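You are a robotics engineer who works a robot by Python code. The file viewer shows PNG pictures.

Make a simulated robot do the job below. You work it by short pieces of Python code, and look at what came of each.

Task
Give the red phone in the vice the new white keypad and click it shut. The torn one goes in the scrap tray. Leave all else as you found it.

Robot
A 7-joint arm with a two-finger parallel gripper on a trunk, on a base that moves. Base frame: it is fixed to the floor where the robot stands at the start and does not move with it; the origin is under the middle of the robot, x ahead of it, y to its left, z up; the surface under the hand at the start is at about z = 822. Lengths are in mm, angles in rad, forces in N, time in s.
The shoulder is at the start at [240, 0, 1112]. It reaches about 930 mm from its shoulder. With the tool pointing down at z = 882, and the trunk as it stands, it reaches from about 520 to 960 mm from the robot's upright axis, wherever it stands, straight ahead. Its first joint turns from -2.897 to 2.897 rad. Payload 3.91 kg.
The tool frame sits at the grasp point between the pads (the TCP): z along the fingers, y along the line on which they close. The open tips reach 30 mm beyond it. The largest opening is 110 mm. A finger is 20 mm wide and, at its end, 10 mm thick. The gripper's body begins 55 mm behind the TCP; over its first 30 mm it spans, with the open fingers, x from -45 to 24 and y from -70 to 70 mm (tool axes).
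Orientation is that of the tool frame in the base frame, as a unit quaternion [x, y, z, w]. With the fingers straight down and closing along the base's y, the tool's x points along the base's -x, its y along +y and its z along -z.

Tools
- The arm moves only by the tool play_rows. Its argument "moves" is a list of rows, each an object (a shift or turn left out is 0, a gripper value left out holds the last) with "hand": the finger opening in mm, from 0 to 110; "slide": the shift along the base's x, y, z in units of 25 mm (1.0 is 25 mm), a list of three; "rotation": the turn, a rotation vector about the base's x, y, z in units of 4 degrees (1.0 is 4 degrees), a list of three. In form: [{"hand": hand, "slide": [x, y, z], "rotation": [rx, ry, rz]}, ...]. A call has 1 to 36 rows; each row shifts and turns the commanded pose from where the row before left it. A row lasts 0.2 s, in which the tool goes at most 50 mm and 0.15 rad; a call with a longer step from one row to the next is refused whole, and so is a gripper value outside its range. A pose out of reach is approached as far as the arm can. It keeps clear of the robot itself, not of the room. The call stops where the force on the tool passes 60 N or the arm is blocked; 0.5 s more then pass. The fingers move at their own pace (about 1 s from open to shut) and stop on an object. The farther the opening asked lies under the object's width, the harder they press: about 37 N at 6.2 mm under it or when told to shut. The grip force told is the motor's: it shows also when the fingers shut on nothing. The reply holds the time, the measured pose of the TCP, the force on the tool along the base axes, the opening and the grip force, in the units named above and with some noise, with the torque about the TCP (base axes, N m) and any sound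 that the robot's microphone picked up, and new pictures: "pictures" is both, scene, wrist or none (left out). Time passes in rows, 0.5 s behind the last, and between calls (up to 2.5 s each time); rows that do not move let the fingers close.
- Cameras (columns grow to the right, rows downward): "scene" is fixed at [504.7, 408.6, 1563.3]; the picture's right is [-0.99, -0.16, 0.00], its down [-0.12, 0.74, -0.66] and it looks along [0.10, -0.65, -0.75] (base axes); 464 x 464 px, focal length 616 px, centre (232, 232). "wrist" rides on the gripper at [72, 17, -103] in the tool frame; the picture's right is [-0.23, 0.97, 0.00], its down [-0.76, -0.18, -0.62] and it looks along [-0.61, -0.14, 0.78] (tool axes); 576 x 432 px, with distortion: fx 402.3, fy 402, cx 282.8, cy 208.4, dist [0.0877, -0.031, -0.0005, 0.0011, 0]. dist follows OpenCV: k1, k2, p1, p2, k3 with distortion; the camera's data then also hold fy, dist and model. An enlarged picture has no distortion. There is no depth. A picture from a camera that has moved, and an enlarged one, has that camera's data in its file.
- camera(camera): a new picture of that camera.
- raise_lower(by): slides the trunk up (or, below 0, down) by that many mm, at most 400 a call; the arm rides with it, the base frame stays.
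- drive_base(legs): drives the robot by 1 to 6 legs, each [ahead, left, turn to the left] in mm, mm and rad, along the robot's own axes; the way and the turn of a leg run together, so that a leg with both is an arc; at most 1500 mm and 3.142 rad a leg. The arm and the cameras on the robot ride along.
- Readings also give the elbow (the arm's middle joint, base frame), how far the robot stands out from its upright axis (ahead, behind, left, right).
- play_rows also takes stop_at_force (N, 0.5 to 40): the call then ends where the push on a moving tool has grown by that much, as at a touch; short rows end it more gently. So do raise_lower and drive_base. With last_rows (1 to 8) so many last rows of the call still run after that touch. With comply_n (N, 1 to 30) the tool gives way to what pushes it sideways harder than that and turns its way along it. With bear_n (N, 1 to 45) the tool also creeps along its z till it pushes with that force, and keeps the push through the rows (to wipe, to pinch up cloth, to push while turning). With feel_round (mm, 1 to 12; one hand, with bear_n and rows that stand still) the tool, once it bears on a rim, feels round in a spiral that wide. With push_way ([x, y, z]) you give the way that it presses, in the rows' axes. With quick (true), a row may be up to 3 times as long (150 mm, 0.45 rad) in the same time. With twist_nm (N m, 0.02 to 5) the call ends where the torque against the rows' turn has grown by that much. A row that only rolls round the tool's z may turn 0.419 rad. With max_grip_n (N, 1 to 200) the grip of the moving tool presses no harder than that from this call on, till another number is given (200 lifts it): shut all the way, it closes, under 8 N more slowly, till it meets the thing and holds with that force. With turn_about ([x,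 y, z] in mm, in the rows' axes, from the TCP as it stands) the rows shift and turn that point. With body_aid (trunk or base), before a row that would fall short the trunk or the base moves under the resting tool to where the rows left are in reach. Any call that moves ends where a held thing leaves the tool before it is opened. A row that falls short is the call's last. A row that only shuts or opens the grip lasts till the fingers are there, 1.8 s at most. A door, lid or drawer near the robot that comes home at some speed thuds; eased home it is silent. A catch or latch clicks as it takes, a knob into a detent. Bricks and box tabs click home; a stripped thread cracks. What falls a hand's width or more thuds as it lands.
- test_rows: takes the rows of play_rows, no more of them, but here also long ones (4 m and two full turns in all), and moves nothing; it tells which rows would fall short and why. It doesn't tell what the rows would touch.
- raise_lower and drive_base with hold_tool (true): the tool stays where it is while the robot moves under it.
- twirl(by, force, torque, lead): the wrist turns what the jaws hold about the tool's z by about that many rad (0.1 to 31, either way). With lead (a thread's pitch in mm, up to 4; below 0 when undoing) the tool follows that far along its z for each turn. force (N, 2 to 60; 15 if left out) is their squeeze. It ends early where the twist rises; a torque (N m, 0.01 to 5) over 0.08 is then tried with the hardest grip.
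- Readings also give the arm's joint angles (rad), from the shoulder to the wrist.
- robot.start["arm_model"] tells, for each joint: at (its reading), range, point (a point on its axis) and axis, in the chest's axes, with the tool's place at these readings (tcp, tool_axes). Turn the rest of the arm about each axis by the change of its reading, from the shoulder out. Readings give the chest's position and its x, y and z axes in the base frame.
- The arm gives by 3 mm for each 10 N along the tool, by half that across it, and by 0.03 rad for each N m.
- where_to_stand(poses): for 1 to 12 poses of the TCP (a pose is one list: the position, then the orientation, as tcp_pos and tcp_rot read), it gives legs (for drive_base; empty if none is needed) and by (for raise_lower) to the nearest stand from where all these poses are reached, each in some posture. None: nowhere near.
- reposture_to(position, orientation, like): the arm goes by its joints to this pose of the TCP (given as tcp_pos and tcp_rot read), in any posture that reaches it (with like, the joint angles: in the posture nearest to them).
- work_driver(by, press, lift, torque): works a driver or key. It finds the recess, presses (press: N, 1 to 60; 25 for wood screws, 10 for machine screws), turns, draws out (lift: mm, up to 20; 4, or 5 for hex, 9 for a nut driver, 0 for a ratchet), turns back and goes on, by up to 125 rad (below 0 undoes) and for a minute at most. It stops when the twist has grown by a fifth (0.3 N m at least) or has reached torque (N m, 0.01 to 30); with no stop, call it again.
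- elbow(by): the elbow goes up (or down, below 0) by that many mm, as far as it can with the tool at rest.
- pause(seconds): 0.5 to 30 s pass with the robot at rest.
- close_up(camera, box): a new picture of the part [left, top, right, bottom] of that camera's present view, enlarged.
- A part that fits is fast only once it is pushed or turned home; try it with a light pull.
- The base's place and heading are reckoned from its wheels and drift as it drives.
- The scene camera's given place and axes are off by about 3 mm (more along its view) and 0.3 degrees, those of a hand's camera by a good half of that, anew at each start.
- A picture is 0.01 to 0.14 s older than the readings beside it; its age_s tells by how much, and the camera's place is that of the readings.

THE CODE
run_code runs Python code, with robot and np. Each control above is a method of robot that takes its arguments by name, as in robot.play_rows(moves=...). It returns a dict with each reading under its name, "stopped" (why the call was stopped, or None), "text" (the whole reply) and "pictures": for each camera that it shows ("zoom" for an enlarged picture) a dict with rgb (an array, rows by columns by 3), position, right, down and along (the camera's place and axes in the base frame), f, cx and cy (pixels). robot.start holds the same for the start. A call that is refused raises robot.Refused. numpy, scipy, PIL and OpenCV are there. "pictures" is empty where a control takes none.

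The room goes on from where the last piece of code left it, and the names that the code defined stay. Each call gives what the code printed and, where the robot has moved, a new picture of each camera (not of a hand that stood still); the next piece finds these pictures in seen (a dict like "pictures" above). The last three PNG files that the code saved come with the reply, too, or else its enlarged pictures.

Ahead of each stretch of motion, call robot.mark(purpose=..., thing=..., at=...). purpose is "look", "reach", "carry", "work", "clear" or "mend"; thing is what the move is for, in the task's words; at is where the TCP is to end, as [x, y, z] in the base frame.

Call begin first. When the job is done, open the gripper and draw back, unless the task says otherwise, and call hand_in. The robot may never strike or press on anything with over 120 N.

Request:
begin()

```text
The code runs in /workdir/runs/start0.
t: 0.0
tcp_pos: [351.9, -403.1, 1011.5]
tcp_rot: [0.0, 1.0, 0.0, 0.0]
force: [0.8, -0.3, 0.3]
ft_torque: [0.04, 0.04, 0.0]
grip_width: 110.0
gripper_force: 0.1
joint angles: [0.328, 1.449, 1.203, 2.065, -1.637, -1.953, -2.382]
elbow: [568.3, -151.5, 1080.8]
trunk travel left (down, up): [-627.0, 55.0]
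robot x, y, heading: [-2.3, -1.6, 0.003]
stands out: [644.0, 340.0, 340.0, 471.0]
chest position: [139.7, 0.2, 1111.9]
chest axes: [[1.0, 0.0, 0.0], [0.0, 1.0, 0.0], [0.0, 0.0, 1.0]]
at 0 s; pictures: scene, wrist
```

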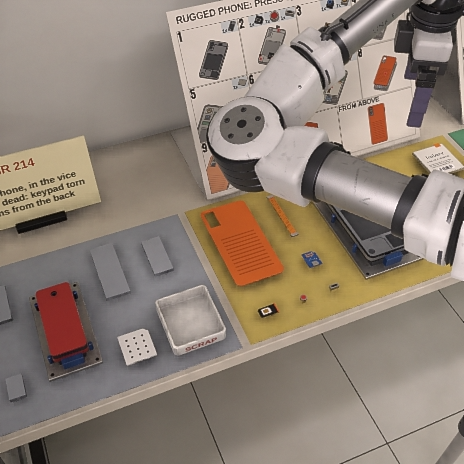

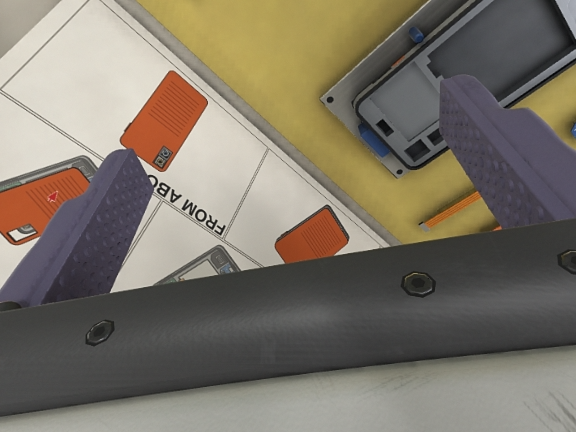

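```python
from PIL import Image
print(robot.start.keys())
print(robot.start['text'])
print(robot.start['arm_model'])
for k,v in robot.start['pictures'].items():
    print(k,{a:b for a,b in v.items() if a!='rgb'})
def cu(cam,box,name):
    r=robot.close_up(camera=cam,box=box)
    p=r['pictures']['zoom']
    Image.fromarray(p['rgb']).save(name)
    print(name,p['rgb'].shape,{a:b for a,b in p.items() if a!='rgb'})
    return p
z1=cu('scene',[10,270,130,390],'z1.png')
z2=cu('scene',[0,125,120,245],'z2.png')
z3=cu('scene',[0,200,240,440],'z3.png')
```

```text
dict_keys(['stopped', 'text', 't', 'tcp_pos', 'tcp_rot', 'force', 'ft_torque', 'grip_width', 'gripper_force', 'joint angles', 'elbow', 'trunk travel left (down, up)', 'robot x, y, heading', 'stands out', 'chest position', 'chest axes', 'pictures', 'arm_model'])
t: 0.0
tcp_pos: [351.9, -403.1, 1011.5]
tcp_rot: [0.0, 1.0, 0.0, 0.0]
force: [0.8, -0.3, 0.3]
ft_torque: [0.04, 0.04, 0.0]
grip_width: 110.0
gripper_force: 0.1
joint angles: [0.328, 1.449, 1.203, 2.065, -1.637, -1.953, -2.382]
elbow: [568.3, -151.5, 1080.8]
trunk travel left (down, up): [-627.0, 55.0]
robot x, y, heading: [-2.3, -1.6, 0.003]
stands out: [644.0, 340.0, 340.0, 471.0]
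chest position: [139.7, 0.2, 1111.9]
chest axes: [[1.0, 0.0, 0.0], [0.0, 1.0, 0.0], [0.0, 0.0, 1.0]]
{'at': [0.32812, 1.44793, 1.20201, 2.06507, -1.63747, -1.95337, -2.38307], 'range': [[-2.86234, 2.86234], [-1.15192, 2.16421], [-2.56563, 2.56563], [0.03491, 2.56563], [-2.86234, 2.86234], [-2.00713, 2.00713], [-3.00197, 3.00197]], 'point': [[100.0, 0.0, 100.0], [100.0, 0.0, 0.0], [201.5, -34.5, -13.2], [429.1, -146.8, -31.5], [376.4, -245.3, 13.7], [211.5, -401.5, 105.0], [211.5, -401.5, 35.0]], 'axis': [[0.0, 0.0, -1.0], [-0.3223, -0.9466, 0.0], [0.9395, -0.3199, -0.1226], [-0.2244, -0.3045, -0.9257], [-0.6734, -0.6381, 0.3732], [-0.6878, 0.7259, 0.0], [0.0, 0.0001, -1.0]], 'slides': [False, False, False, False, False, False, False], 'tcp': [211.5, -401.5, -100.0], 'tool_axes': [[-1.0, 0.0, 0.0], [0.0, 1.0, 0.0001], [0.0, 0.0001, -1.0]]}
scene {'position': array([ 504.7,  408.6, 1563.3]), 'right': array([-0.9875, -0.1577,  0.    ]), 'down': array([-0.1183,  0.7409, -0.6611]), 'along': array([ 0.1042, -0.6528, -0.7503]), 'f': 616.3, 'cx': 232.0, 'cy': 232.0, 'age_s': 0.092}
wrist {'position': array([ 278.3, -385.9, 1114.7]), 'right': array([0.2275, 0.9737, 0.0014]), 'down': array([ 0.7614, -0.1788,  0.6231]), 'along': array([ 0.607 , -0.1407, -0.782 ]), 'f': 402.3, 'cx': 282.8, 'cy': 208.4, 'fy': 402.0, 'dist': array([ 0.0877, -0.031 , -0.0005,  0.0011,  0.    ]), 'model': 'radial', 'age_s': 0.071}
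z1.png (464, 464, 3) {'position': array([ 504.7,  408.6, 1563.3]), 'right': array([-0.9875, -0.1577,  0.    ]), 'down': array([-0.1183,  0.7409, -0.6611]), 'along': array([ 0.1042, -0.6528, -0.7503]), 'f': 2383.0, 'cx': 858.4, 'cy': -146.9, 'age_s': 0.092}
z2.png (464, 464, 3) {'position': array([ 504.7,  408.6, 1563.3]), 'right': array([-0.9875, -0.1577,  0.    ]), 'down': array([-0.1183,  0.7409, -0.6611]), 'along': array([ 0.1042, -0.6528, -0.7503]), 'f': 2383.0, 'cx': 897.1, 'cy': 413.7, 'age_s': 0.092}
z3.png (464, 464, 3) {'position': array([ 504.7,  408.6, 1563.3]), 'right': array([-0.9875, -0.1577,  0.    ]), 'down': array([-0.1183,  0.7409, -0.6611]), 'along': array([ 0.1042, -0.6528, -0.7503]), 'f': 1191.5, 'cx': 448.5, 'cy': 61.9, 'age_s': 0.092}
at 0 s; pictures: z1.png, z2.png, z3.png
```

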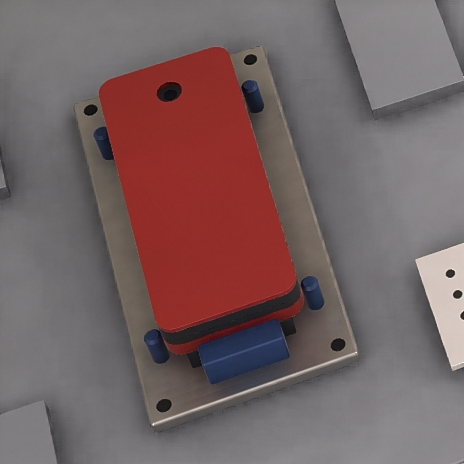

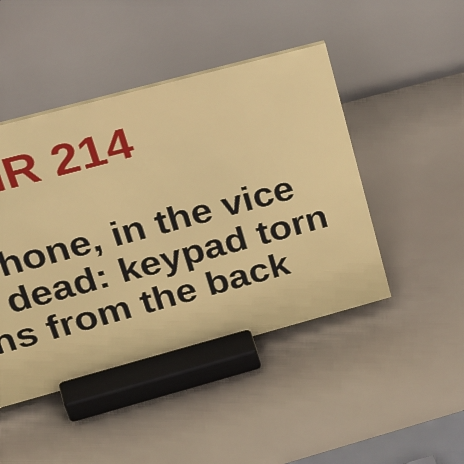

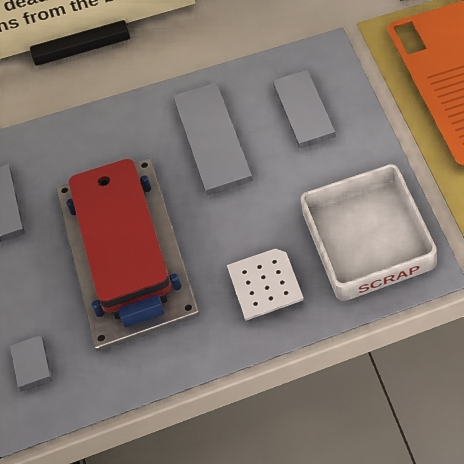

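```python
import cv2
def ray(p,u,v):
    if 'dist' in p and p['dist'] is not None:
        K=np.array([[p['f'],0,p['cx']],[0,p.get('fy',p['f']),p['cy']],[0,0,1.]])
        xy=cv2.undistortPoints(np.array([[[u,v]]],float),K,np.array(p['dist'],float))[0,0]
    else:
        xy=[(u-p['cx'])/p['f'],(v-p['cy'])/p['f']]
    d=p['along']+xy[0]*p['right']+xy[1]*p['down']
    return d/np.linalg.norm(d)
def bp(p,u,v,z):
    d=ray(p,u,v); t=(z-p['position'][2])/d[2]
    return p['position']+t*d
def proj(p,X):
    X=np.atleast_2d(np.array(X,float))-p['position']
    c=np.stack([X@p['right'],X@p['down'],X@p['along']],1)
    if 'dist' in p and p['dist'] is not None:
        K=np.array([[p['f'],0,p['cx']],[0,p.get('fy',p['f']),p['cy']],[0,0,1.]])
        uv,_=cv2.projectPoints(c,np.zeros(3),np.zeros(3),K,np.array(p['dist'],float))
        return uv[:,0]
    return np.stack([c[:,0]/c[:,2]*p['f']+p['cx'],c[:,1]/c[:,2]*p['f']+p['cy']],1)
np.set_printoptions(precision=1,suppress=True)
S=robot.start['pictures']['scene']
for n,(u,v) in dict(plate1=(153,427),plate2=(357,353),plate3=(263,46),plate4=(76,101)).items():
    print(n,bp(z1,u,v,828))
for n,(u,v) in dict(c1=(158,335),c2=(301,288),c3=(228,43),c4=(97,82)).items():
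    print(n,bp(z1,u,v,850))
for n,(u,v) in dict(kp=(137,346),tray=(190,320),padA=(111,270),padB=(157,255),padC=(15,387),padD=(2,303),edge1=(0,440),edge2=(440,278)).items():
    print(n,bp(S,u,v,825))
z4=cu('scene',[110,275,230,395],'z4.png')
z5=cu('scene',[25,305,105,385],'z5.png')
z6=cu('scene',[75,205,195,325],'z6.png')
```

```text
plate1 [802.2  62.8 828. ]
plate2 [742.2  24.7 828. ]
plate3 [817.  -97.7 828. ]
plate4 [878.3 -61.8 828. ]
c1 [803.7  40.1 850. ]
c2 [761.5  14.9 850. ]
c3 [820.9 -81.8 850. ]
c4 [862.6 -57.  850. ]
kp [703.1  -7.2 825. ]
tray [639.8 -60.1 825. ]
padA [ 776.1 -129.1  825. ]
padB [ 714.2 -168.7  825. ]
padC [844.7  77.6 825. ]
padD [914.8 -45.7 825. ]
edge1 [835.4 148.2 825. ]
edge2 [ 285.  -192.2  825. ]
z4.png (464, 464, 3) {'position': array([ 504.7,  408.6, 1563.3]), 'right': array([-1. , -0.2,  0. ]), 'down': array([-0.1,  0.7, -0.7]), 'along': array([ 0.1, -0.7, -0.8]), 'f': 2383.0, 'cx': 471.7, 'cy': -166.3, 'age_s': 0.092}
z5.png (464, 464, 3) {'position': array([ 504.7,  408.6, 1563.3]), 'right': array([-1. , -0.2,  0. ]), 'down': array([-0.1,  0.7, -0.7]), 'along': array([ 0.1, -0.7, -0.8]), 'f': 3574.4, 'cx': 1200.6, 'cy': -423.4, 'age_s': 0.092}
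z6.png (464, 464, 3) {'position': array([ 504.7,  408.6, 1563.3]), 'right': array([-1. , -0.2,  0. ]), 'down': array([-0.1,  0.7, -0.7]), 'along': array([ 0.1, -0.7, -0.8]), 'f': 2383.0, 'cx': 607.1, 'cy': 104.4, 'age_s': 0.092}
at 0 s; pictures: z4.png, z5.png, z6.png
```

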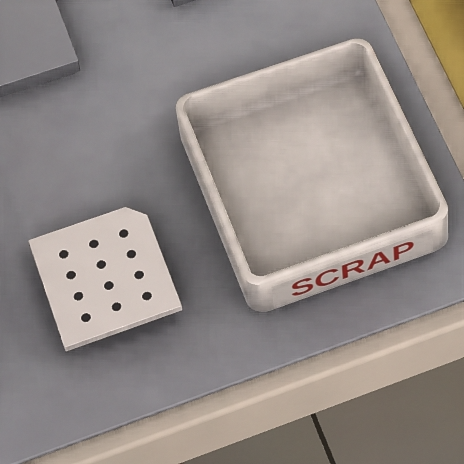

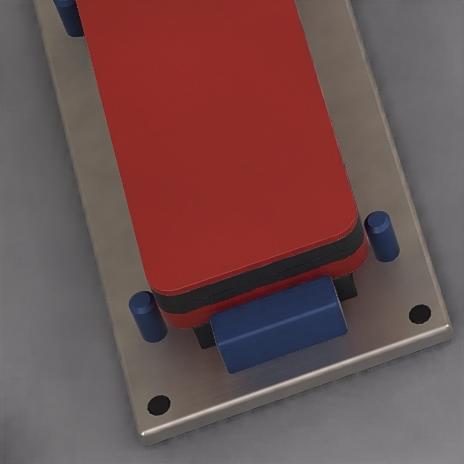

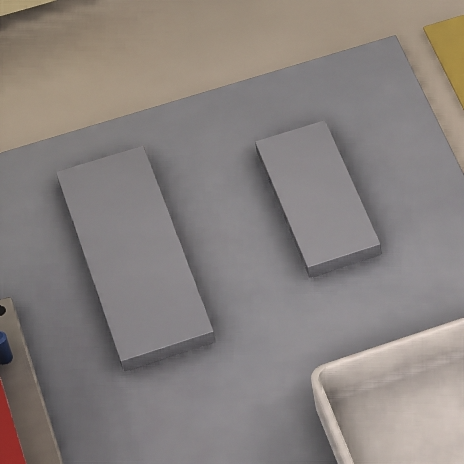

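```python
np.set_printoptions(precision=3,suppress=True)
def cu(cam,box,name):
    r=robot.close_up(camera=cam,box=box)
    p=r['pictures']['zoom']
    Image.fromarray(p['rgb']).save(name)
    return p
g1=cu('scene',[344,10,464,130],'g1.png')
g2=cu('scene',[160,0,400,240],'g2.png')
W0=robot.camera(camera='wrist')['pictures']['wrist']
Image.fromarray(W0['rgb']).resize((1152,864),Image.LANCZOS).save('g3.png')
```

```text
at 0 s; pictures: g1.png, g2.png, g3.png
```

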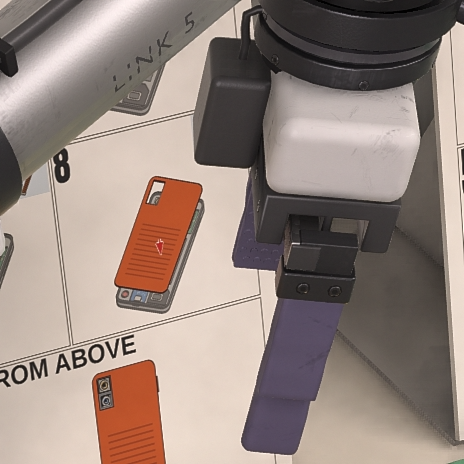

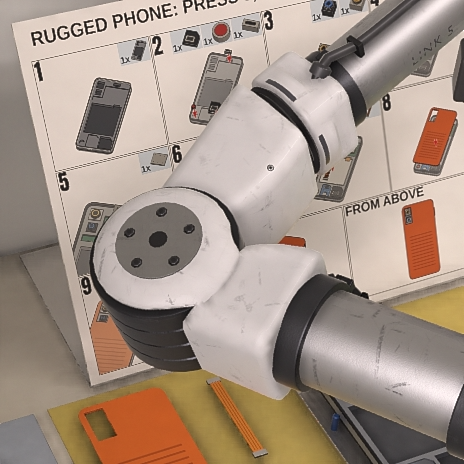

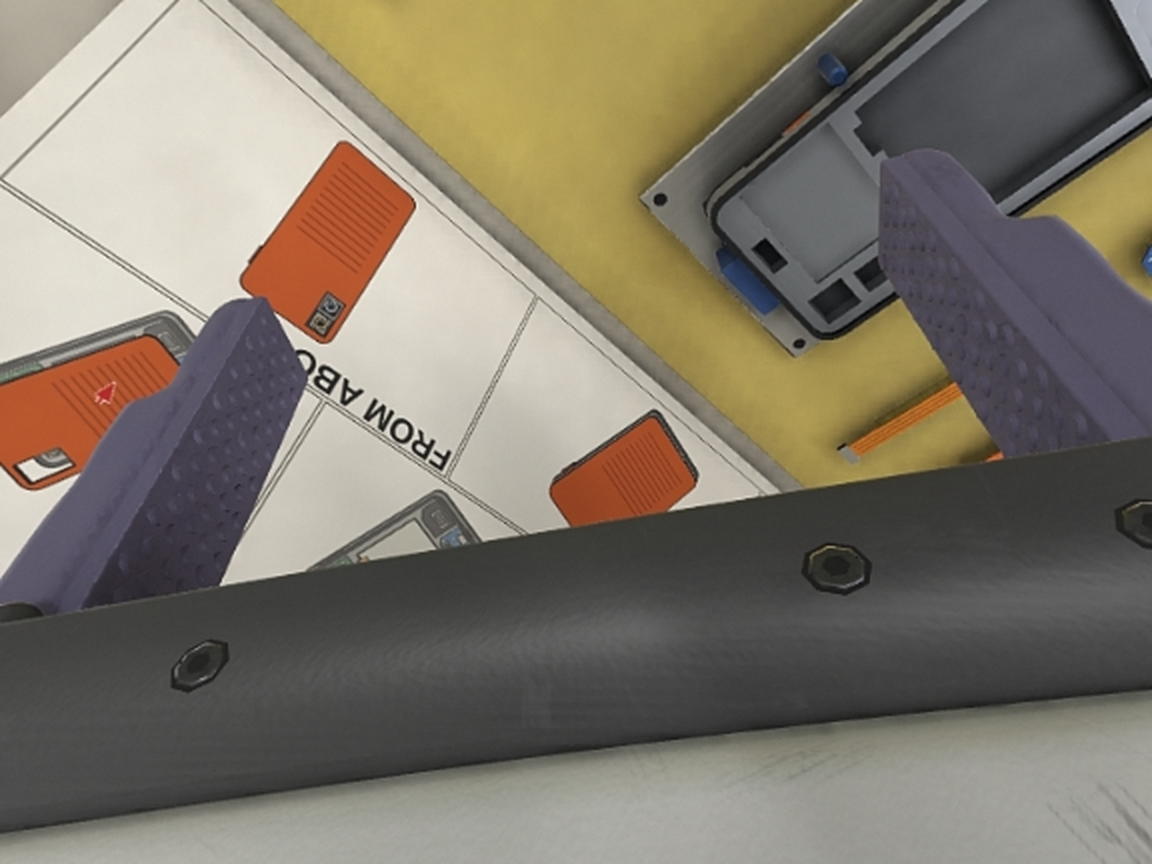

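```python
from scipy.spatial.transform import Rotation as Rot
O=np.array([812.,-21.,0.]); TH=np.deg2rad(31.5)
def setframe(o,th):
    global O,TH,U,V
    O=np.array([o[0],o[1],0.]);TH=th
    U=np.array([-np.cos(TH),-np.sin(TH),0]);V=np.array([np.sin(TH),-np.cos(TH),0])
setframe(O,TH)
Z=np.array([0,0,1.])
def L2B(u,v,z): return O+u*U+v*V+z*Z
def B2L(p): 
    p=np.array(p,float)-O
    return np.array([p@U,p@V,p[2]])
def Rdown(yaw=0.):
    # tool x = -V, y = -U, z down; yaw (deg) about base z
    return Rot.from_rotvec([0,0,np.deg2rad(yaw)])*Rot.from_matrix(np.stack([-V,-U,-Z],1))
print(np.linalg.det(np.stack([-V,-U,-Z],1)))
last=robot.start
def state():
    return np.array(last['tcp_pos'],float),Rot.from_quat(last['tcp_rot'])
def mkrows(p0,R0,pts,R1,hand=None,vmax=40.,wmax=0.12,blend=25.,rot_span=(0,1),hand_at=0.,nmin=1):
    # smooth path through pts with rounded corners and eased speed
    P=[np.array(p0,float)]+[np.array(p,float) for p in pts]
    dense=[P[0]]
    for i in range(1,len(P)-1):
        a,b,c=P[i-1],P[i],P[i+1]
        la,lc=np.linalg.norm(b-a),np.linalg.norm(c-b)
        r=min(blend,la*0.5,lc*0.5)
        s=b+(a-b)/max(la,1e-9)*r; e=b+(c-b)/max(lc,1e-9)*r
        for t in np.linspace(0,1,12): dense.append((1-t)**2*s+2*t*(1-t)*b+t*t*e)
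    dense.append(P[-1]); dense=np.array(dense)
    s=np.r_[0,np.cumsum(np.linalg.norm(np.diff(dense,axis=0),axis=1))]
    rv=(R1*R0.inv()).as_rotvec(); ang=np.linalg.norm(rv)
    n=max(nmin,1)
    while True:
        t=(np.arange(n)+.5)/n
        w=np.minimum(1,np.minimum(t,1-t)/min(0.5,2.0/n)) if n>2 else np.ones(n)
        f=np.r_[0,np.cumsum(w)]/w.sum()
        g=np.clip((f-rot_span[0])/(rot_span[1]-rot_span[0]),0,1)
        if (np.diff(f).max()*s[-1]<=vmax and np.diff(g).max()*ang<=wmax) or n>=36: break
        n+=1
    Q=np.stack([np.interp(f*s[-1],s,dense[:,k]) for k in range(3)],1)
    rows=[]
    for i in range(n):
        r={'slide':list(map(float,(Q[i+1]-Q[i])/25)),'rotation':list(map(float,np.rad2deg(rv*(g[i+1]-g[i]))/4))}
        if hand is not None and f[i+1]>=hand_at: r['hand']=float(hand)
        rows.append(r)
    return rows
def rep(r):
    p=np.array(r['tcp_pos']);R=Rot.from_quat(r['tcp_rot'])
    e=np.rad2deg((R*Rdown().inv()).as_rotvec())
    F=np.array(r['force']);T=np.array(r['ft_torque'])
    print('t',r['t'],'stop',r['stopped'],'| L',B2L(p).round(2),'rotUVZ',np.array([e@U,e@V,e[2]]).round(2),'| F',np.array([F@U,F@V,F[2]]).round(1),'T',np.array([T@U,T@V,T[2]]).round(2),'| grip',r['grip_width'],r['gripper_force'])
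    known=('t:','tcp_pos','tcp_rot','force:','ft_torque','grip_width','gripper_force','elbow','trunk','robot x','stands','chest','joint')
    for l in r['text'].split('\n'):
        if not l.startswith(known): print('   ',l)
p0,R0=state()
rows=mkrows(p0,R0,[L2B(140,-55,985)],Rdown(),hand=75,vmax=45)
print(len(rows))
print(robot.test_rows(moves=rows+mkrows(L2B(140,-55,985),Rdown(),[L2B(0,-50,950),L2B(0,0,880)],Rdown(),vmax=50))['text'])
q=list(Rdown().as_quat())
print(robot.where_to_stand(poses=[list(L2B(u,v,z))+q for u,v,z in [(0,0,860),(-80,80,860),(-80,80,950),(-70,-70,860),(160,80,860),(170,-55,900),(85,-70,860)]])['text'])
for n,(u,v) in dict(kp=(137,346),tray=(190,320),padA=(111,270),padB=(157,255),padC=(15,387),padD=(2,303)).items():
    print(n,B2L(bp(S,u,v,828)))
```

```text
0.9999999999999998
13
every row is in reach
legs: [[150.0, 75.0, 0.0]]
by: 0.0
kp [ 85.417 -70.496 828.   ]
tray [166.709 -58.518 828.   ]
padA [ 86.913  70.991 828.   ]
padB [160.011  72.402 828.   ]
padC [-78.954 -68.821 828.   ]
padD [-74.292  72.376 828.   ]
at 0 s; pictures: scene, wrist
```

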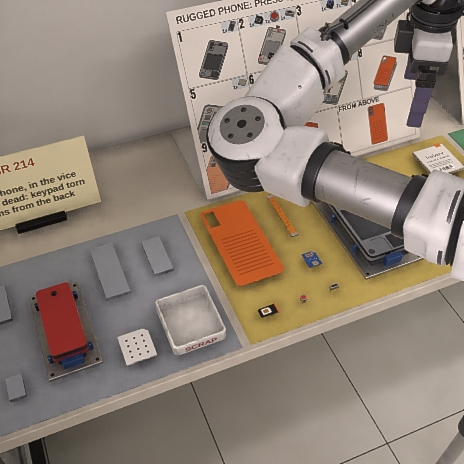

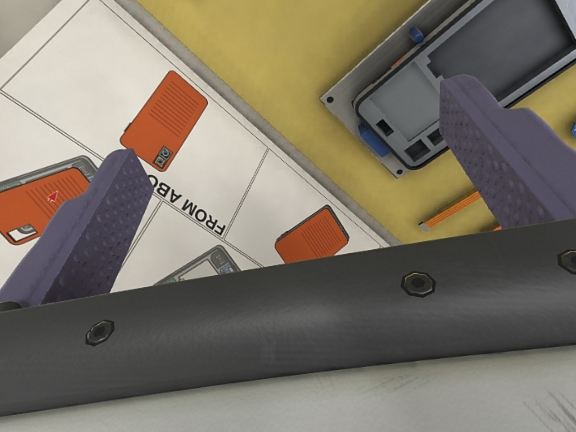

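```python
for u,v,z in [(0,0,860),(0,40,880),(-80,72,860),(-80,72,920),(-80,80,950),(-90,75,860),(-80,-70,860),(160,80,860),(170,-55,900),(85,-70,860),(-160,72,860),(-160,-70,860)]:
    a=robot.where_to_stand(poses=[list(L2B(u,v,z))+q])['text'].replace('\n',' ')
    b=robot.test_rows(moves=rows+mkrows(L2B(140,-55,985),Rdown(),[L2B(0,-50,950),L2B(u,v,z)],Rdown(),vmax=50))['text']
    print((u,v,z),L2B(u,v,z).round(),a,'|',b)
```

```text
(0, 0, 860) [812. -21. 860.] legs: [] by: 0.0 | every row is in reach
(0, 40, 880) [833. -55. 880.] legs: [[75.0, 0.0, 0.0]] by: 0.0 | every row is in reach
(-80, 72, 860) [918. -41. 860.] legs: [[150.0, 75.0, 0.0]] by: 0.0 | every row is in reach
(-80, 72, 920) [918. -41. 920.] legs: [[150.0, 75.0, 0.0]] by: 0.0 | every row is in reach
(-80, 80, 950) [922. -47. 950.] legs: [[150.0, 75.0, 0.0]] by: 0.0 | every row is in reach
(-90, 75, 860) [928. -38. 860.] legs: [[150.0, 75.0, 0.0]] by: 0.0 | every row is in reach
(-80, -70, 860) [844.  80. 860.] legs: [[75.0, 0.0, 0.0]] by: 0.0 | every row is in reach
(160, 80, 860) [ 717. -173.  860.] legs: [] by: 0.0 | every row is in reach
(170, -55, 900) [638. -63. 900.] legs: [] by: 0.0 | every row is in reach
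(85, -70, 860) [703.  -6. 860.] legs: [] by: 0.0 | every row is in reach
(-160, 72, 860) [986.   1. 860.] legs: [[225.0, 150.0, 0.0]] by: 0.0 | would fall short: row 22, 23 (row 22: the arm is stretched; short by 14.0 mm and 0.0 rad; no clear posture reaches the last pose from here; it does with the base 100.0 mm ahead and 0.0 to the left; it does with the tool turned by [0.279, -0.454, 0.0] rad about the base axes; with body_aid the robot looks for a place from which the rows are in reach)
(-160, -70, 860) [912. 122. 860.] legs: [[150.0, 75.0, 0.0]] by: 0.0 | every row is in reach
at 0 s; pictures: scene, wrist
```

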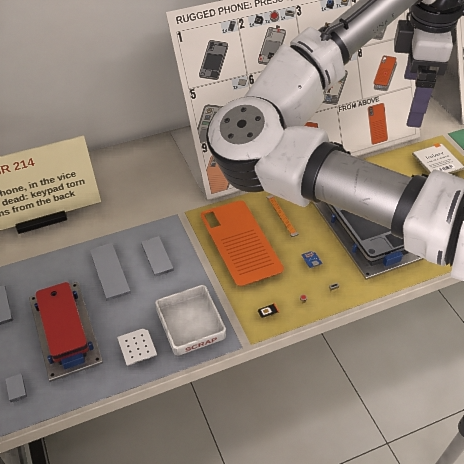

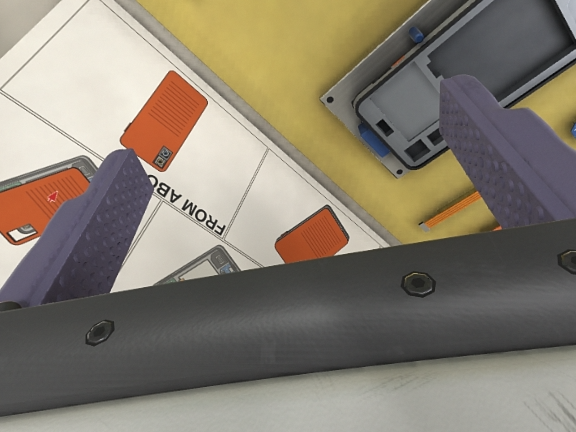

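```python
PICS={}
def play(rows,**kw):
    global last
    r=robot.play_rows(moves=rows,**kw); last=r; rep(r); return r
robot.mark(purpose='reach',thing='back cover of the red phone',at=list(map(float,L2B(0,0,878))))
r=play(mkrows(p0,R0,[L2B(130,-75,985)],Rdown(),hand=80,vmax=45),pictures='wrist')
print(r['text'])
PICS['a']=r['pictures']['wrist']
```

```text
t 3.1 stop None | L [130.24 -76.65 984.3 ] rotUVZ [ 0.11 -0.2   0.25] | F [ 0.1 -0.1 -0.1] T [ 0.01 -0.03 -0.04] | grip 80.2 0.1
t: 3.1
tcp_pos: [660.9, -23.7, 984.3]
tcp_rot: [0.487, 0.874, -0.002, 0.0]
force: [-0.1, 0.0, -0.1]
ft_torque: [-0.02, 0.02, -0.04]
grip_width: 80.2
gripper_force: 0.1
joint angles: [-0.976, 1.587, 1.367, 2.068, -1.686, -1.74, -0.089]
elbow: [471.8, 278.7, 1124.8]
joints allow a turn about the tool's z of: [2.967, -2.967]
trunk travel left (down, up): [-627.0, 55.0]
robot x, y, heading: [-2.3, -1.6, 0.003]
stands out: [721.0, 340.0, 346.0, 340.0]
chest position: [139.6, 0.2, 1111.9]
chest axes: [[1.0, 0.0, 0.0001], [0.0, 1.0, 0.0], [-0.0001, 0.0, 1.0]]
at 3 s; pictures: scene, wrist
```

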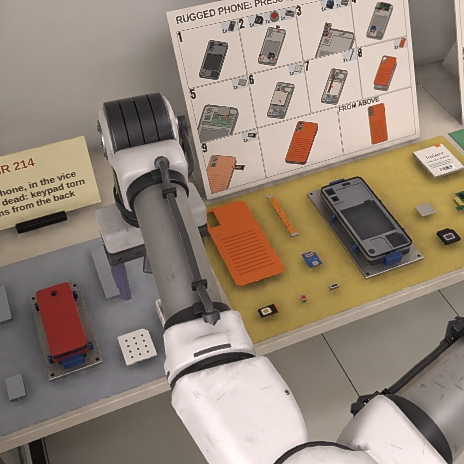

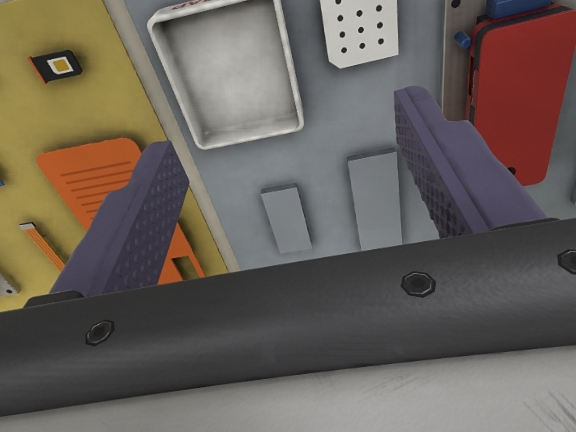

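```python
a1=cu('wrist',[420,0,576,117],'a1.png')
a2=cu('wrist',[310,0,420,82],'a2.png')
a3=cu('wrist',[245,135,415,262],'a3.png')
a4=robot.close_up(camera='wrist',box=[420,90,576,207])['pictures']['zoom']
a5=robot.close_up(camera='wrist',box=[120,0,330,158])['pictures']['zoom']
print({a:b for a,b in a1.items() if a!='rgb'},a1['rgb'].shape)
```

```text
{'position': array([ 637.4,   47.2, 1087.3]), 'right': array([ 0.947,  0.32 , -0.002]), 'down': array([ 0.252, -0.74 ,  0.624]), 'along': array([ 0.198, -0.592, -0.781]), 'f': 1524.6, 'cx': -498.3, 'cy': 767.9, 'age_s': 0.092} (435, 576, 3)
at 3 s; pictures: a1.png, a2.png, a3.png
```

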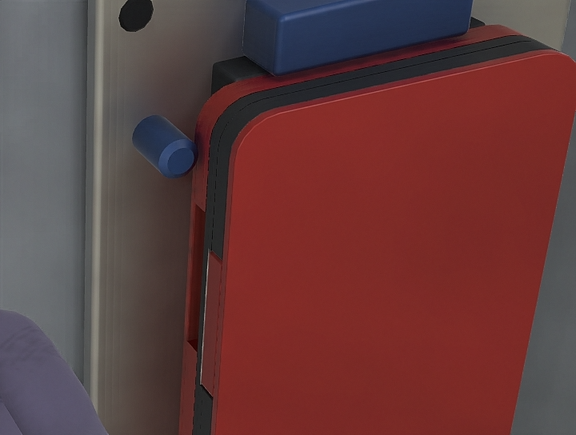

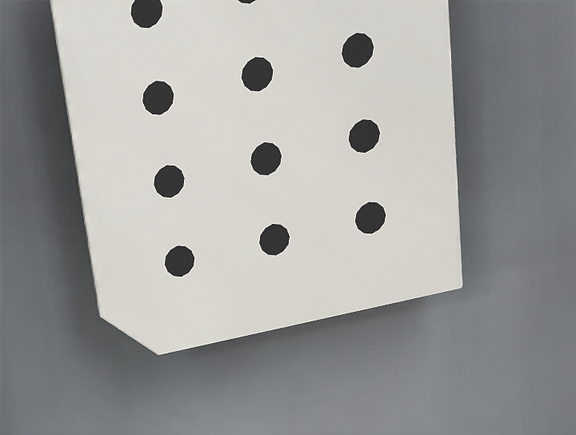

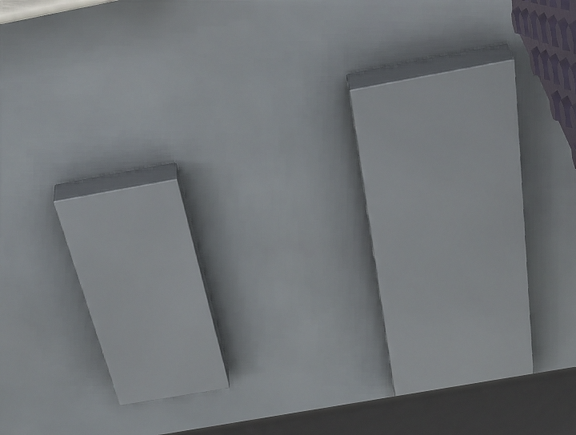

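```python
def enh(p,name,scale=2,gamma=0.6,crop=None):
    im=p['rgb'].astype(float)/255
    if crop: im=im[crop[1]:crop[3],crop[0]:crop[2]]
    im=(np.clip(im,0,1)**gamma*255).astype(np.uint8)
    Image.fromarray(im).resize((int(im.shape[1]*scale),int(im.shape[0]*scale)),Image.BICUBIC).save(name)
def zoom(cam,box): return robot.close_up(camera=cam,box=[int(b) for b in box])['pictures']['zoom']
a6=zoom('wrist',[430,45,526,117]); enh(a6,'a6.png')
a7=zoom('wrist',[440,100,560,190]); enh(a7,'a7.png')
a8=zoom('wrist',[450,0,546,72]); enh(a8,'a8.png')
```

```text
at 3 s; pictures: a6.png, a7.png, a8.png
```

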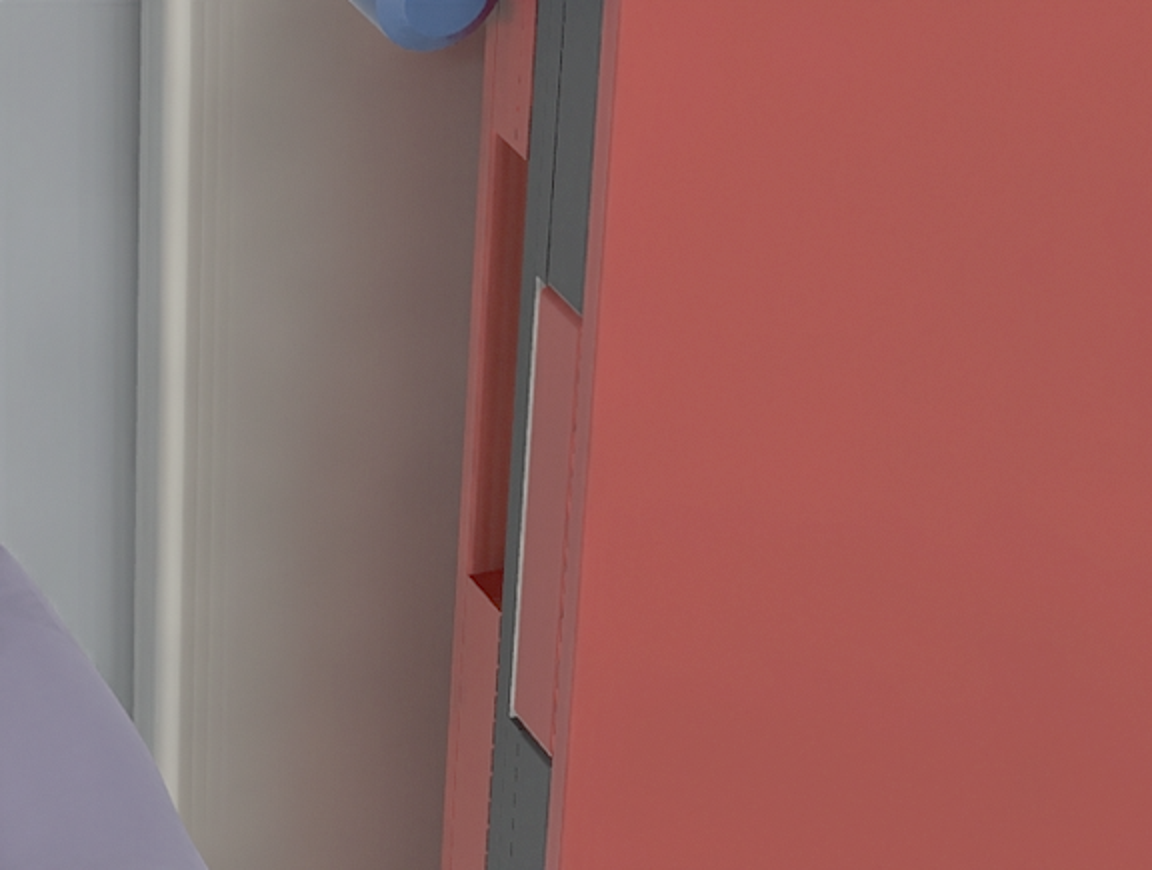

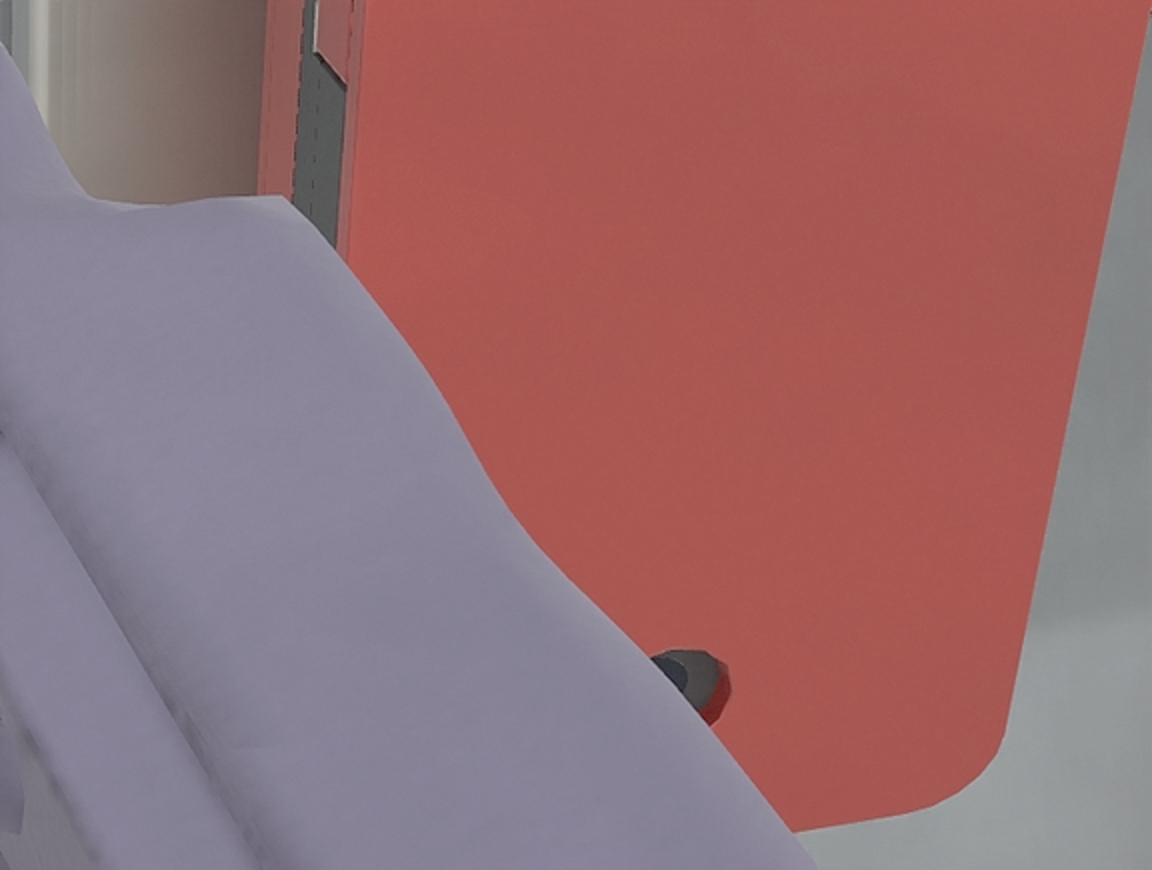

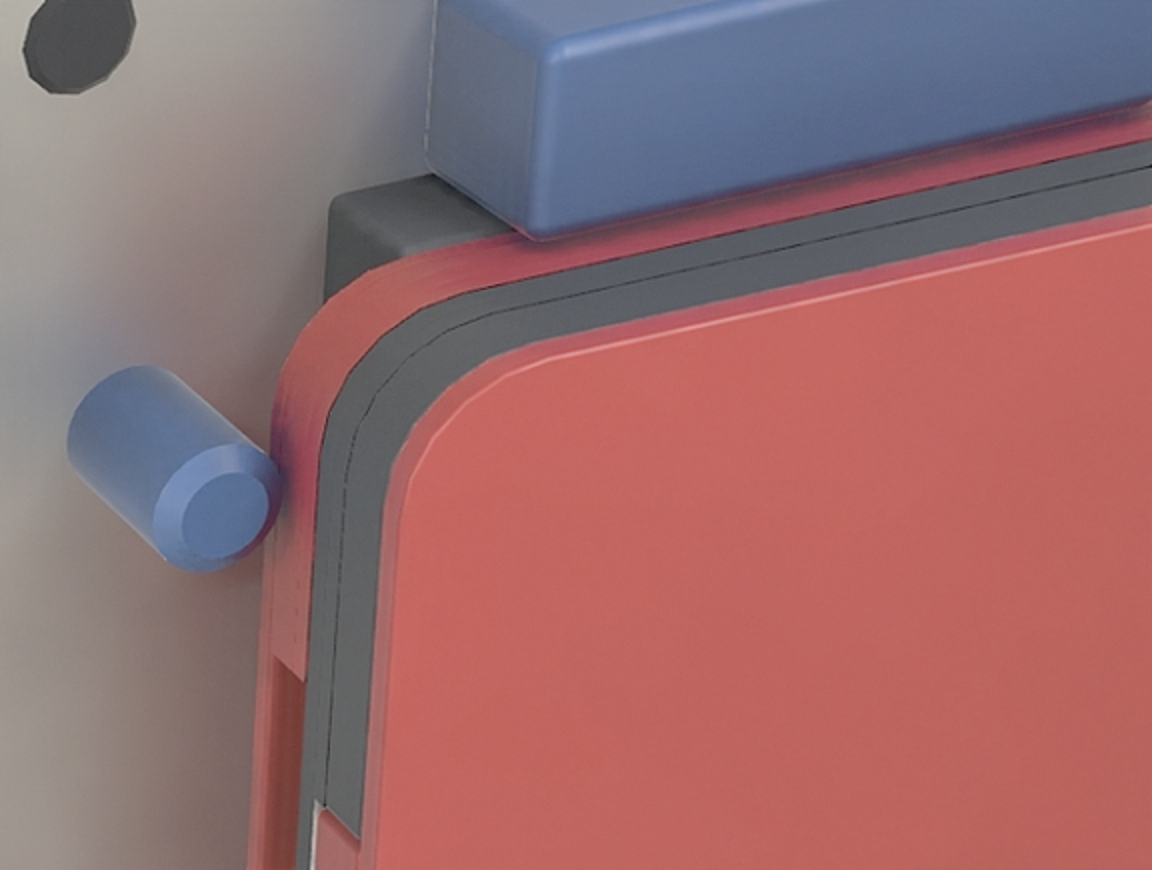

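```python
def tri(*obs):
    A=np.zeros((3,3));b=np.zeros(3)
    for p,u,v in obs:
        d=ray(p,u,v);M=np.eye(3)-np.outer(d,d);A+=M;b+=M@p['position']
    X=np.linalg.solve(A,b)
    res=[np.linalg.norm(np.cross(X-p['position'],ray(p,u,v))) for p,u,v in obs]
    return B2L(X).round(2),np.round(res,2)
print('hole',tri((z5,420,314),(a8,39,18)))
print('pin',tri((z5,377,219),(a8,113,257.5)))
print('kp dot',tri((z4,124,233.5),(a2,179.5,261)))
print('kp dot',tri((z4,63.5,254),(a2,370,217.5)))
print('padA',tri((z6,214,333),(a3,350,90)),tri((z6,122,361),(a3,514,60)))
print('padB',tri((z6,380,245),(a3,55,201)),tri((z6,308,268),(a3,177,179)))
for z in (845,850):
    print([B2L(bp(a6,u/2,v/2,z)).round(1) for u,v in [(582,315),(552,758),(600,320),(571,770)]])
```

```text
hole (array([ 30.88, -73.24, 832.66]), array([0.73, 0.73]))
pin (array([ 28.  , -54.41, 846.97]), array([0.9, 0.9]))
kp dot (array([ 95.73, -66.62, 842.93]), array([0.2, 0.2]))
kp dot (array([ 74.14, -65.85, 841.36]), array([0.57, 0.57]))
padA (array([102.14,  11.46, 840.96]), array([0.86, 0.86])) (array([ 67.34,  15.19, 836.27]), array([1.17, 1.17]))
padB (array([169.51,  20.06, 849.76]), array([1.49, 1.49])) (array([136.92,  -7.13, 886.64]), array([0.27, 0.27]))
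[array([ 20.7, -36.9, 845. ]), array([ 20.7, -12.7, 845. ]), array([ 19.8, -36.4, 845. ]), array([ 19.7, -11.8, 845. ])]
[array([ 22.6, -39.2, 850. ]), array([ 22.6, -15.5, 850. ]), array([ 21.8, -38.8, 850. ]), array([ 21.6, -14.6, 850. ])]
at 3 s; pictures: none, as the robot has not moved
```

```python
cmd=L2B(130,-75,985); Rc=Rdown()
tgt=L2B(0,-45,950)
r=play(mkrows(cmd,Rc,[tgt],Rc,vmax=40),pictures='wrist'); cmd=tgt
PICS['b']=r['pictures']['wrist']
```

```text
t 4.8 stop None | L [ -0.04 -46.19 951.  ] rotUVZ [ 0.07 -0.36 -0.17] | F [-0.7  0.3 -0.9] T [0.01 0.02 0.  ] | grip 80.2 0.1
at 5 s; pictures: scene, wrist
```

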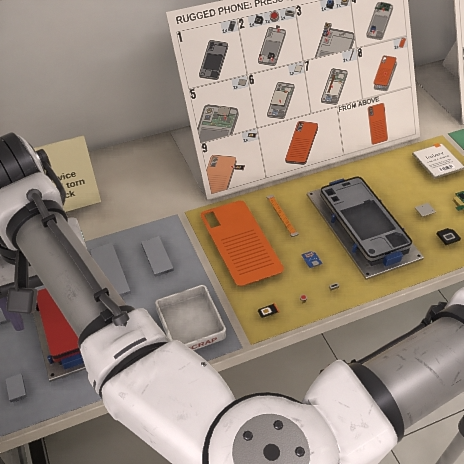

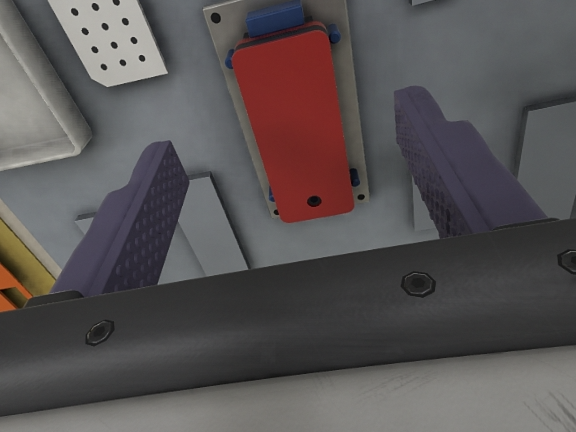

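```python
b1=zoom('wrist',[195,0,355,120]); enh(b1,'b1.png')
b2=zoom('wrist',[235,115,395,235]); enh(b2,'b2.png')
b3=zoom('wrist',[45,0,175,97]); enh(b3,'b3.png',gamma=1)
b4=zoom('wrist',[400,80,576,240])
b5=zoom('wrist',[60,130,260,280])
b6=zoom('wrist',[200,0,296,72])
b7=zoom('wrist',[270,0,366,72])
b8=zoom('wrist',[120,125,216,197])
b9=zoom('wrist',[370,75,466,147])
b10=zoom('wrist',[220,60,380,180])
```

```text
at 5 s; pictures: b1.png, b2.png, b3.png
```

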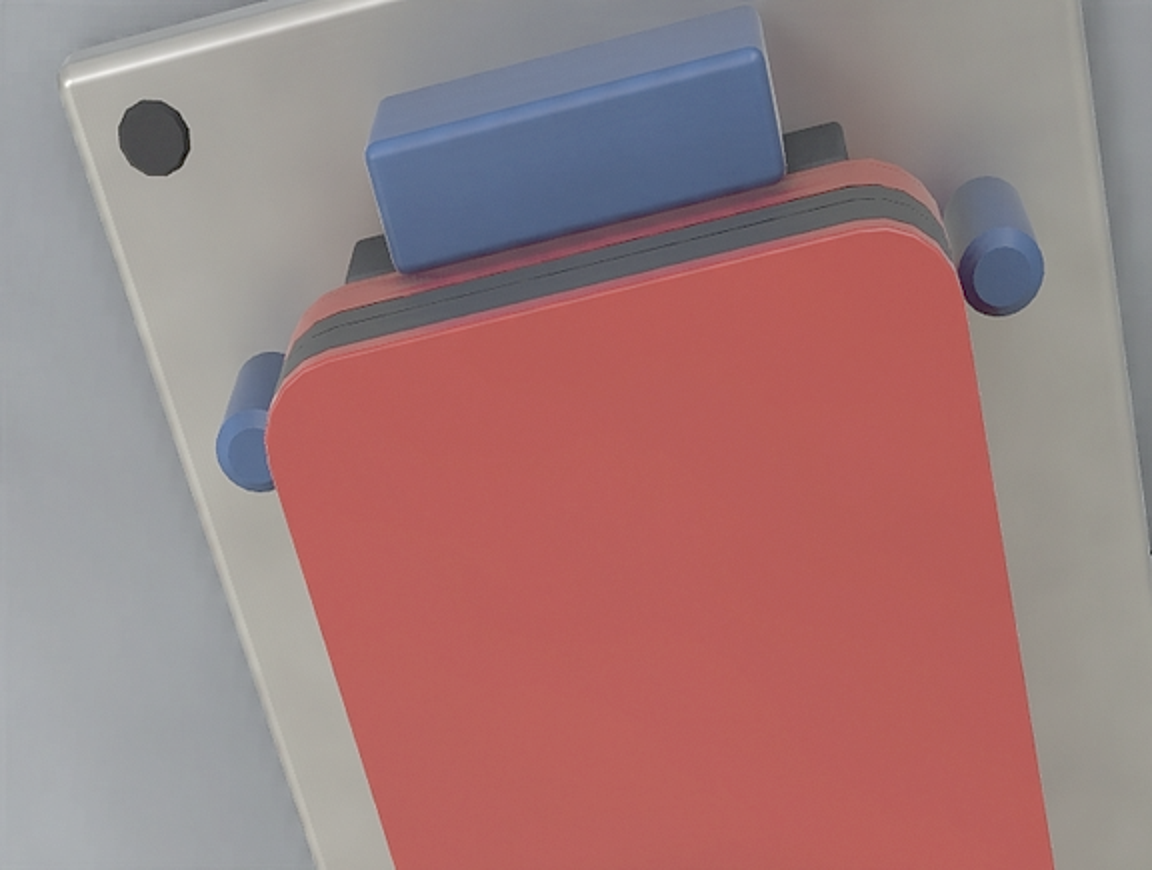

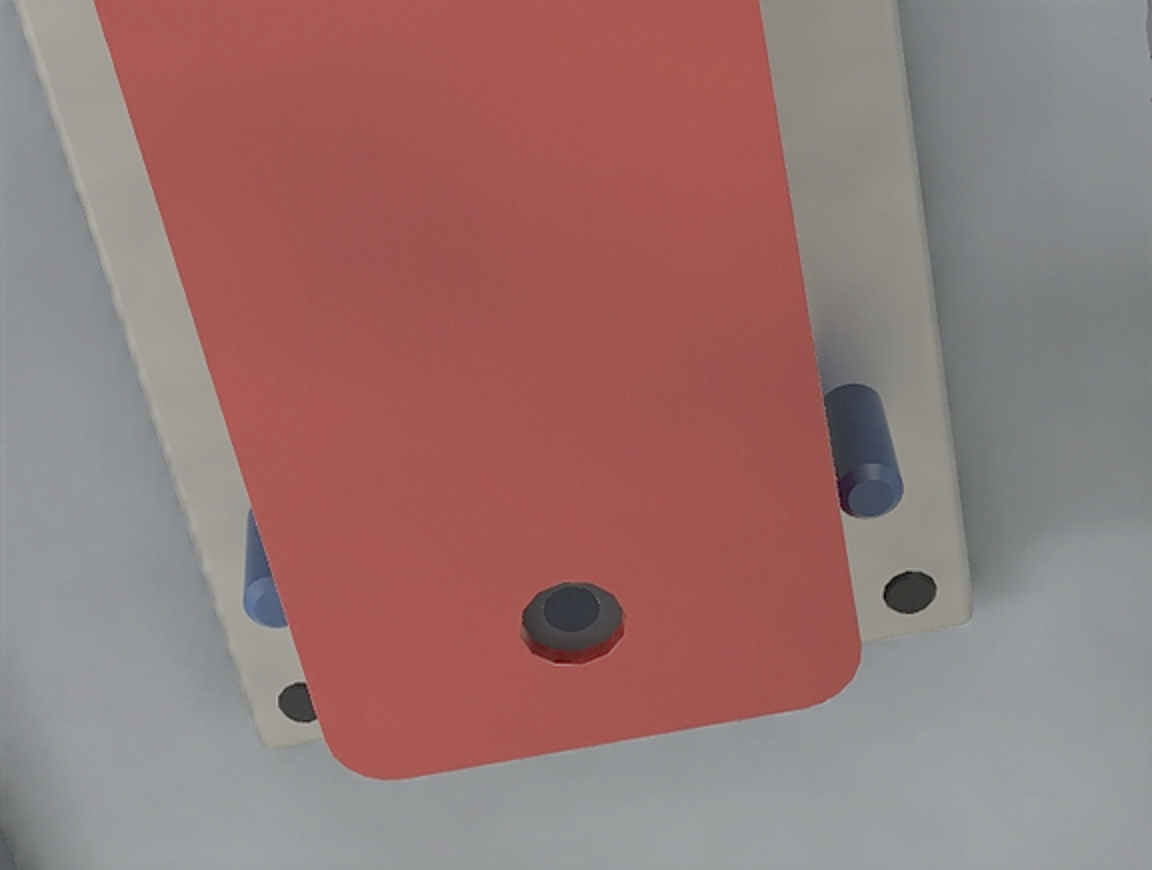

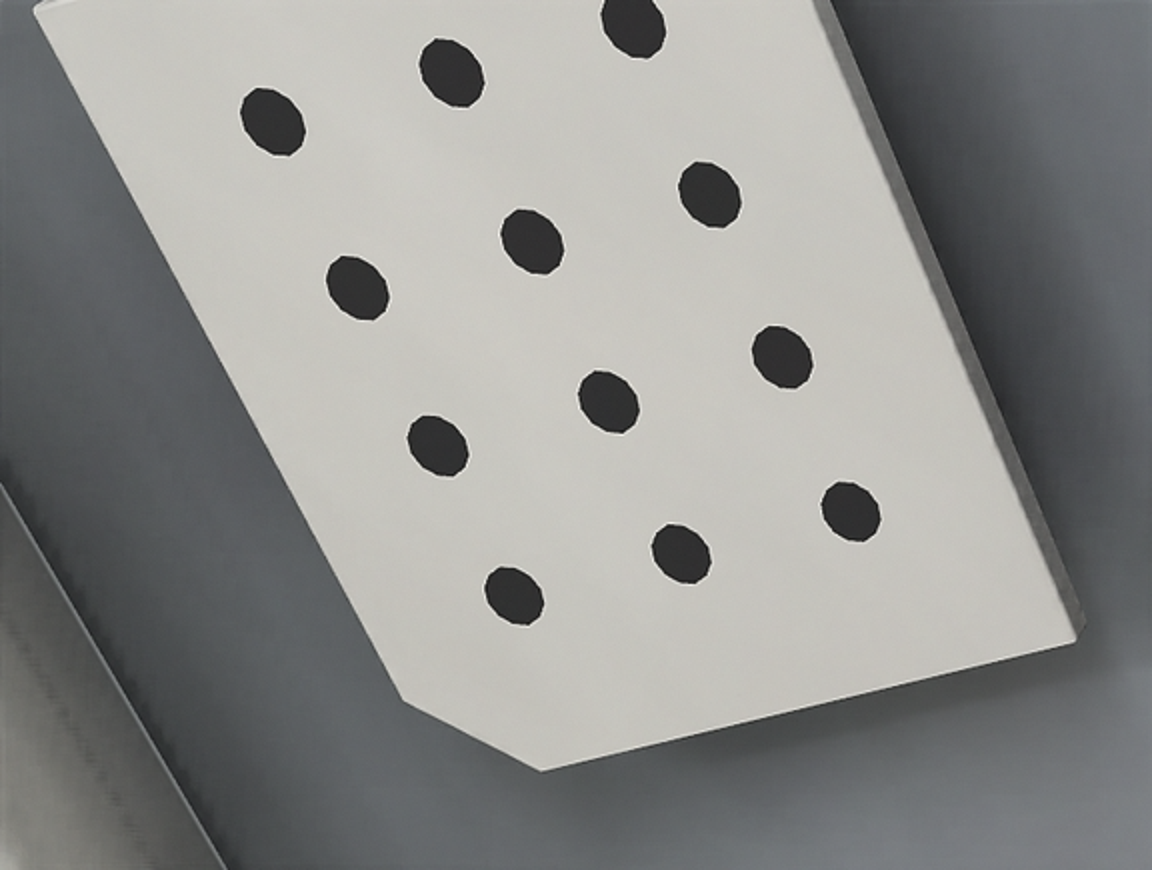

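```python
from scipy import ndimage as ndi
def blobs(p,thr=70,amin=30,amax=5000):
    g=p['rgb'].astype(float).mean(2); lab,n=ndi.label(g<thr); out=[]
    for i in range(1,n+1):
        m=lab==i;a=m.sum()
        if amin<a<amax:
            yy,xx=np.nonzero(m)
            if xx.min()>0 and yy.min()>0 and xx.max()<g.shape[1]-1 and yy.max()<g.shape[0]-1: out.append((xx.mean()+.5,yy.mean()+.5,a))
    return np.array(out)
ba=blobs(a2,120,200,1500);bb=blobs(b3,120,200,1500)
print(ba,bb)
for u,v,_ in ba:
    X=bp(a2,u,v,835); uv=proj(b3,X)[0]; j=np.argmin(np.linalg.norm(bb[:,:2]-uv,axis=1))
    print(tri((a2,u,v),(b3,*bb[j,:2])))
ha=blobs(a1,50,200,1500);hb=blobs(b1,50,200,1500);print(ha,hb)
print('hole',tri((a8,39,18),(b1,77,69)))
print('pin',tri((b1,128,228.5),(a8,113,257.5)))
print('jaw corner',tri((b1,402/2,272/2),(a8,540/2,240/2)))
enh(b8,'b8.png');enh(b9,'b9.png');enh(b5,'b5.png')
```

```text
[[357.752  50.394 833.   ]
 [257.337  74.241 815.   ]
 [158.206  97.856 798.   ]
 [364.241 136.084 772.   ]
 [266.053 158.884 765.   ]
 [169.095 181.357 749.   ]
 [370.504 217.811 726.   ]
 [274.503 239.633 714.   ]
 [179.64  261.196 700.   ]] [[225.925  36.634 826.   ]
 [136.548  61.024 809.   ]
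 [355.008  97.48  782.   ]
 [266.22  121.045 765.   ]
 [178.838 144.102 748.   ]
 [391.163 178.673 721.   ]
 [304.44  201.059 705.   ]
 [219.019 223.032 693.   ]
 [425.554 255.884 669.   ]
 [340.701 277.162 656.   ]
 [257.159 298.029 639.   ]]
(array([ 73.11, -80.93, 831.84]), array([0.22, 0.22]))
(array([ 84.13, -80.96, 831.9 ]), array([0.22, 0.22]))
(array([ 95.15, -80.99, 831.95]), array([0.21, 0.21]))
(array([ 73.11, -71.82, 831.88]), array([0.23, 0.23]))
(array([ 84.14, -71.84, 831.93]), array([0.23, 0.23]))
(array([ 95.16, -71.87, 831.97]), array([0.23, 0.23]))
(array([ 73.11, -62.71, 831.92]), array([0.25, 0.25]))
(array([ 84.13, -62.74, 831.99]), array([0.25, 0.25]))
(array([ 95.15, -62.76, 832.03]), array([0.24, 0.24]))
[] [[  77.248   69.041 1058.   ]
 [ 407.073   73.659  611.   ]
 [ 185.739  128.832  343.   ]
 [ 490.592  143.485  400.   ]]
hole (array([ 29.31, -71.51, 825.89]), array([0.26, 0.26]))
pin (array([ 26.27, -52.17, 840.19]), array([0.35, 0.35]))
jaw corner (array([ 12.39, -61.86, 839.7 ]), array([0.18, 0.18]))
at 5 s; pictures: b8.png, b9.png, b5.png
```

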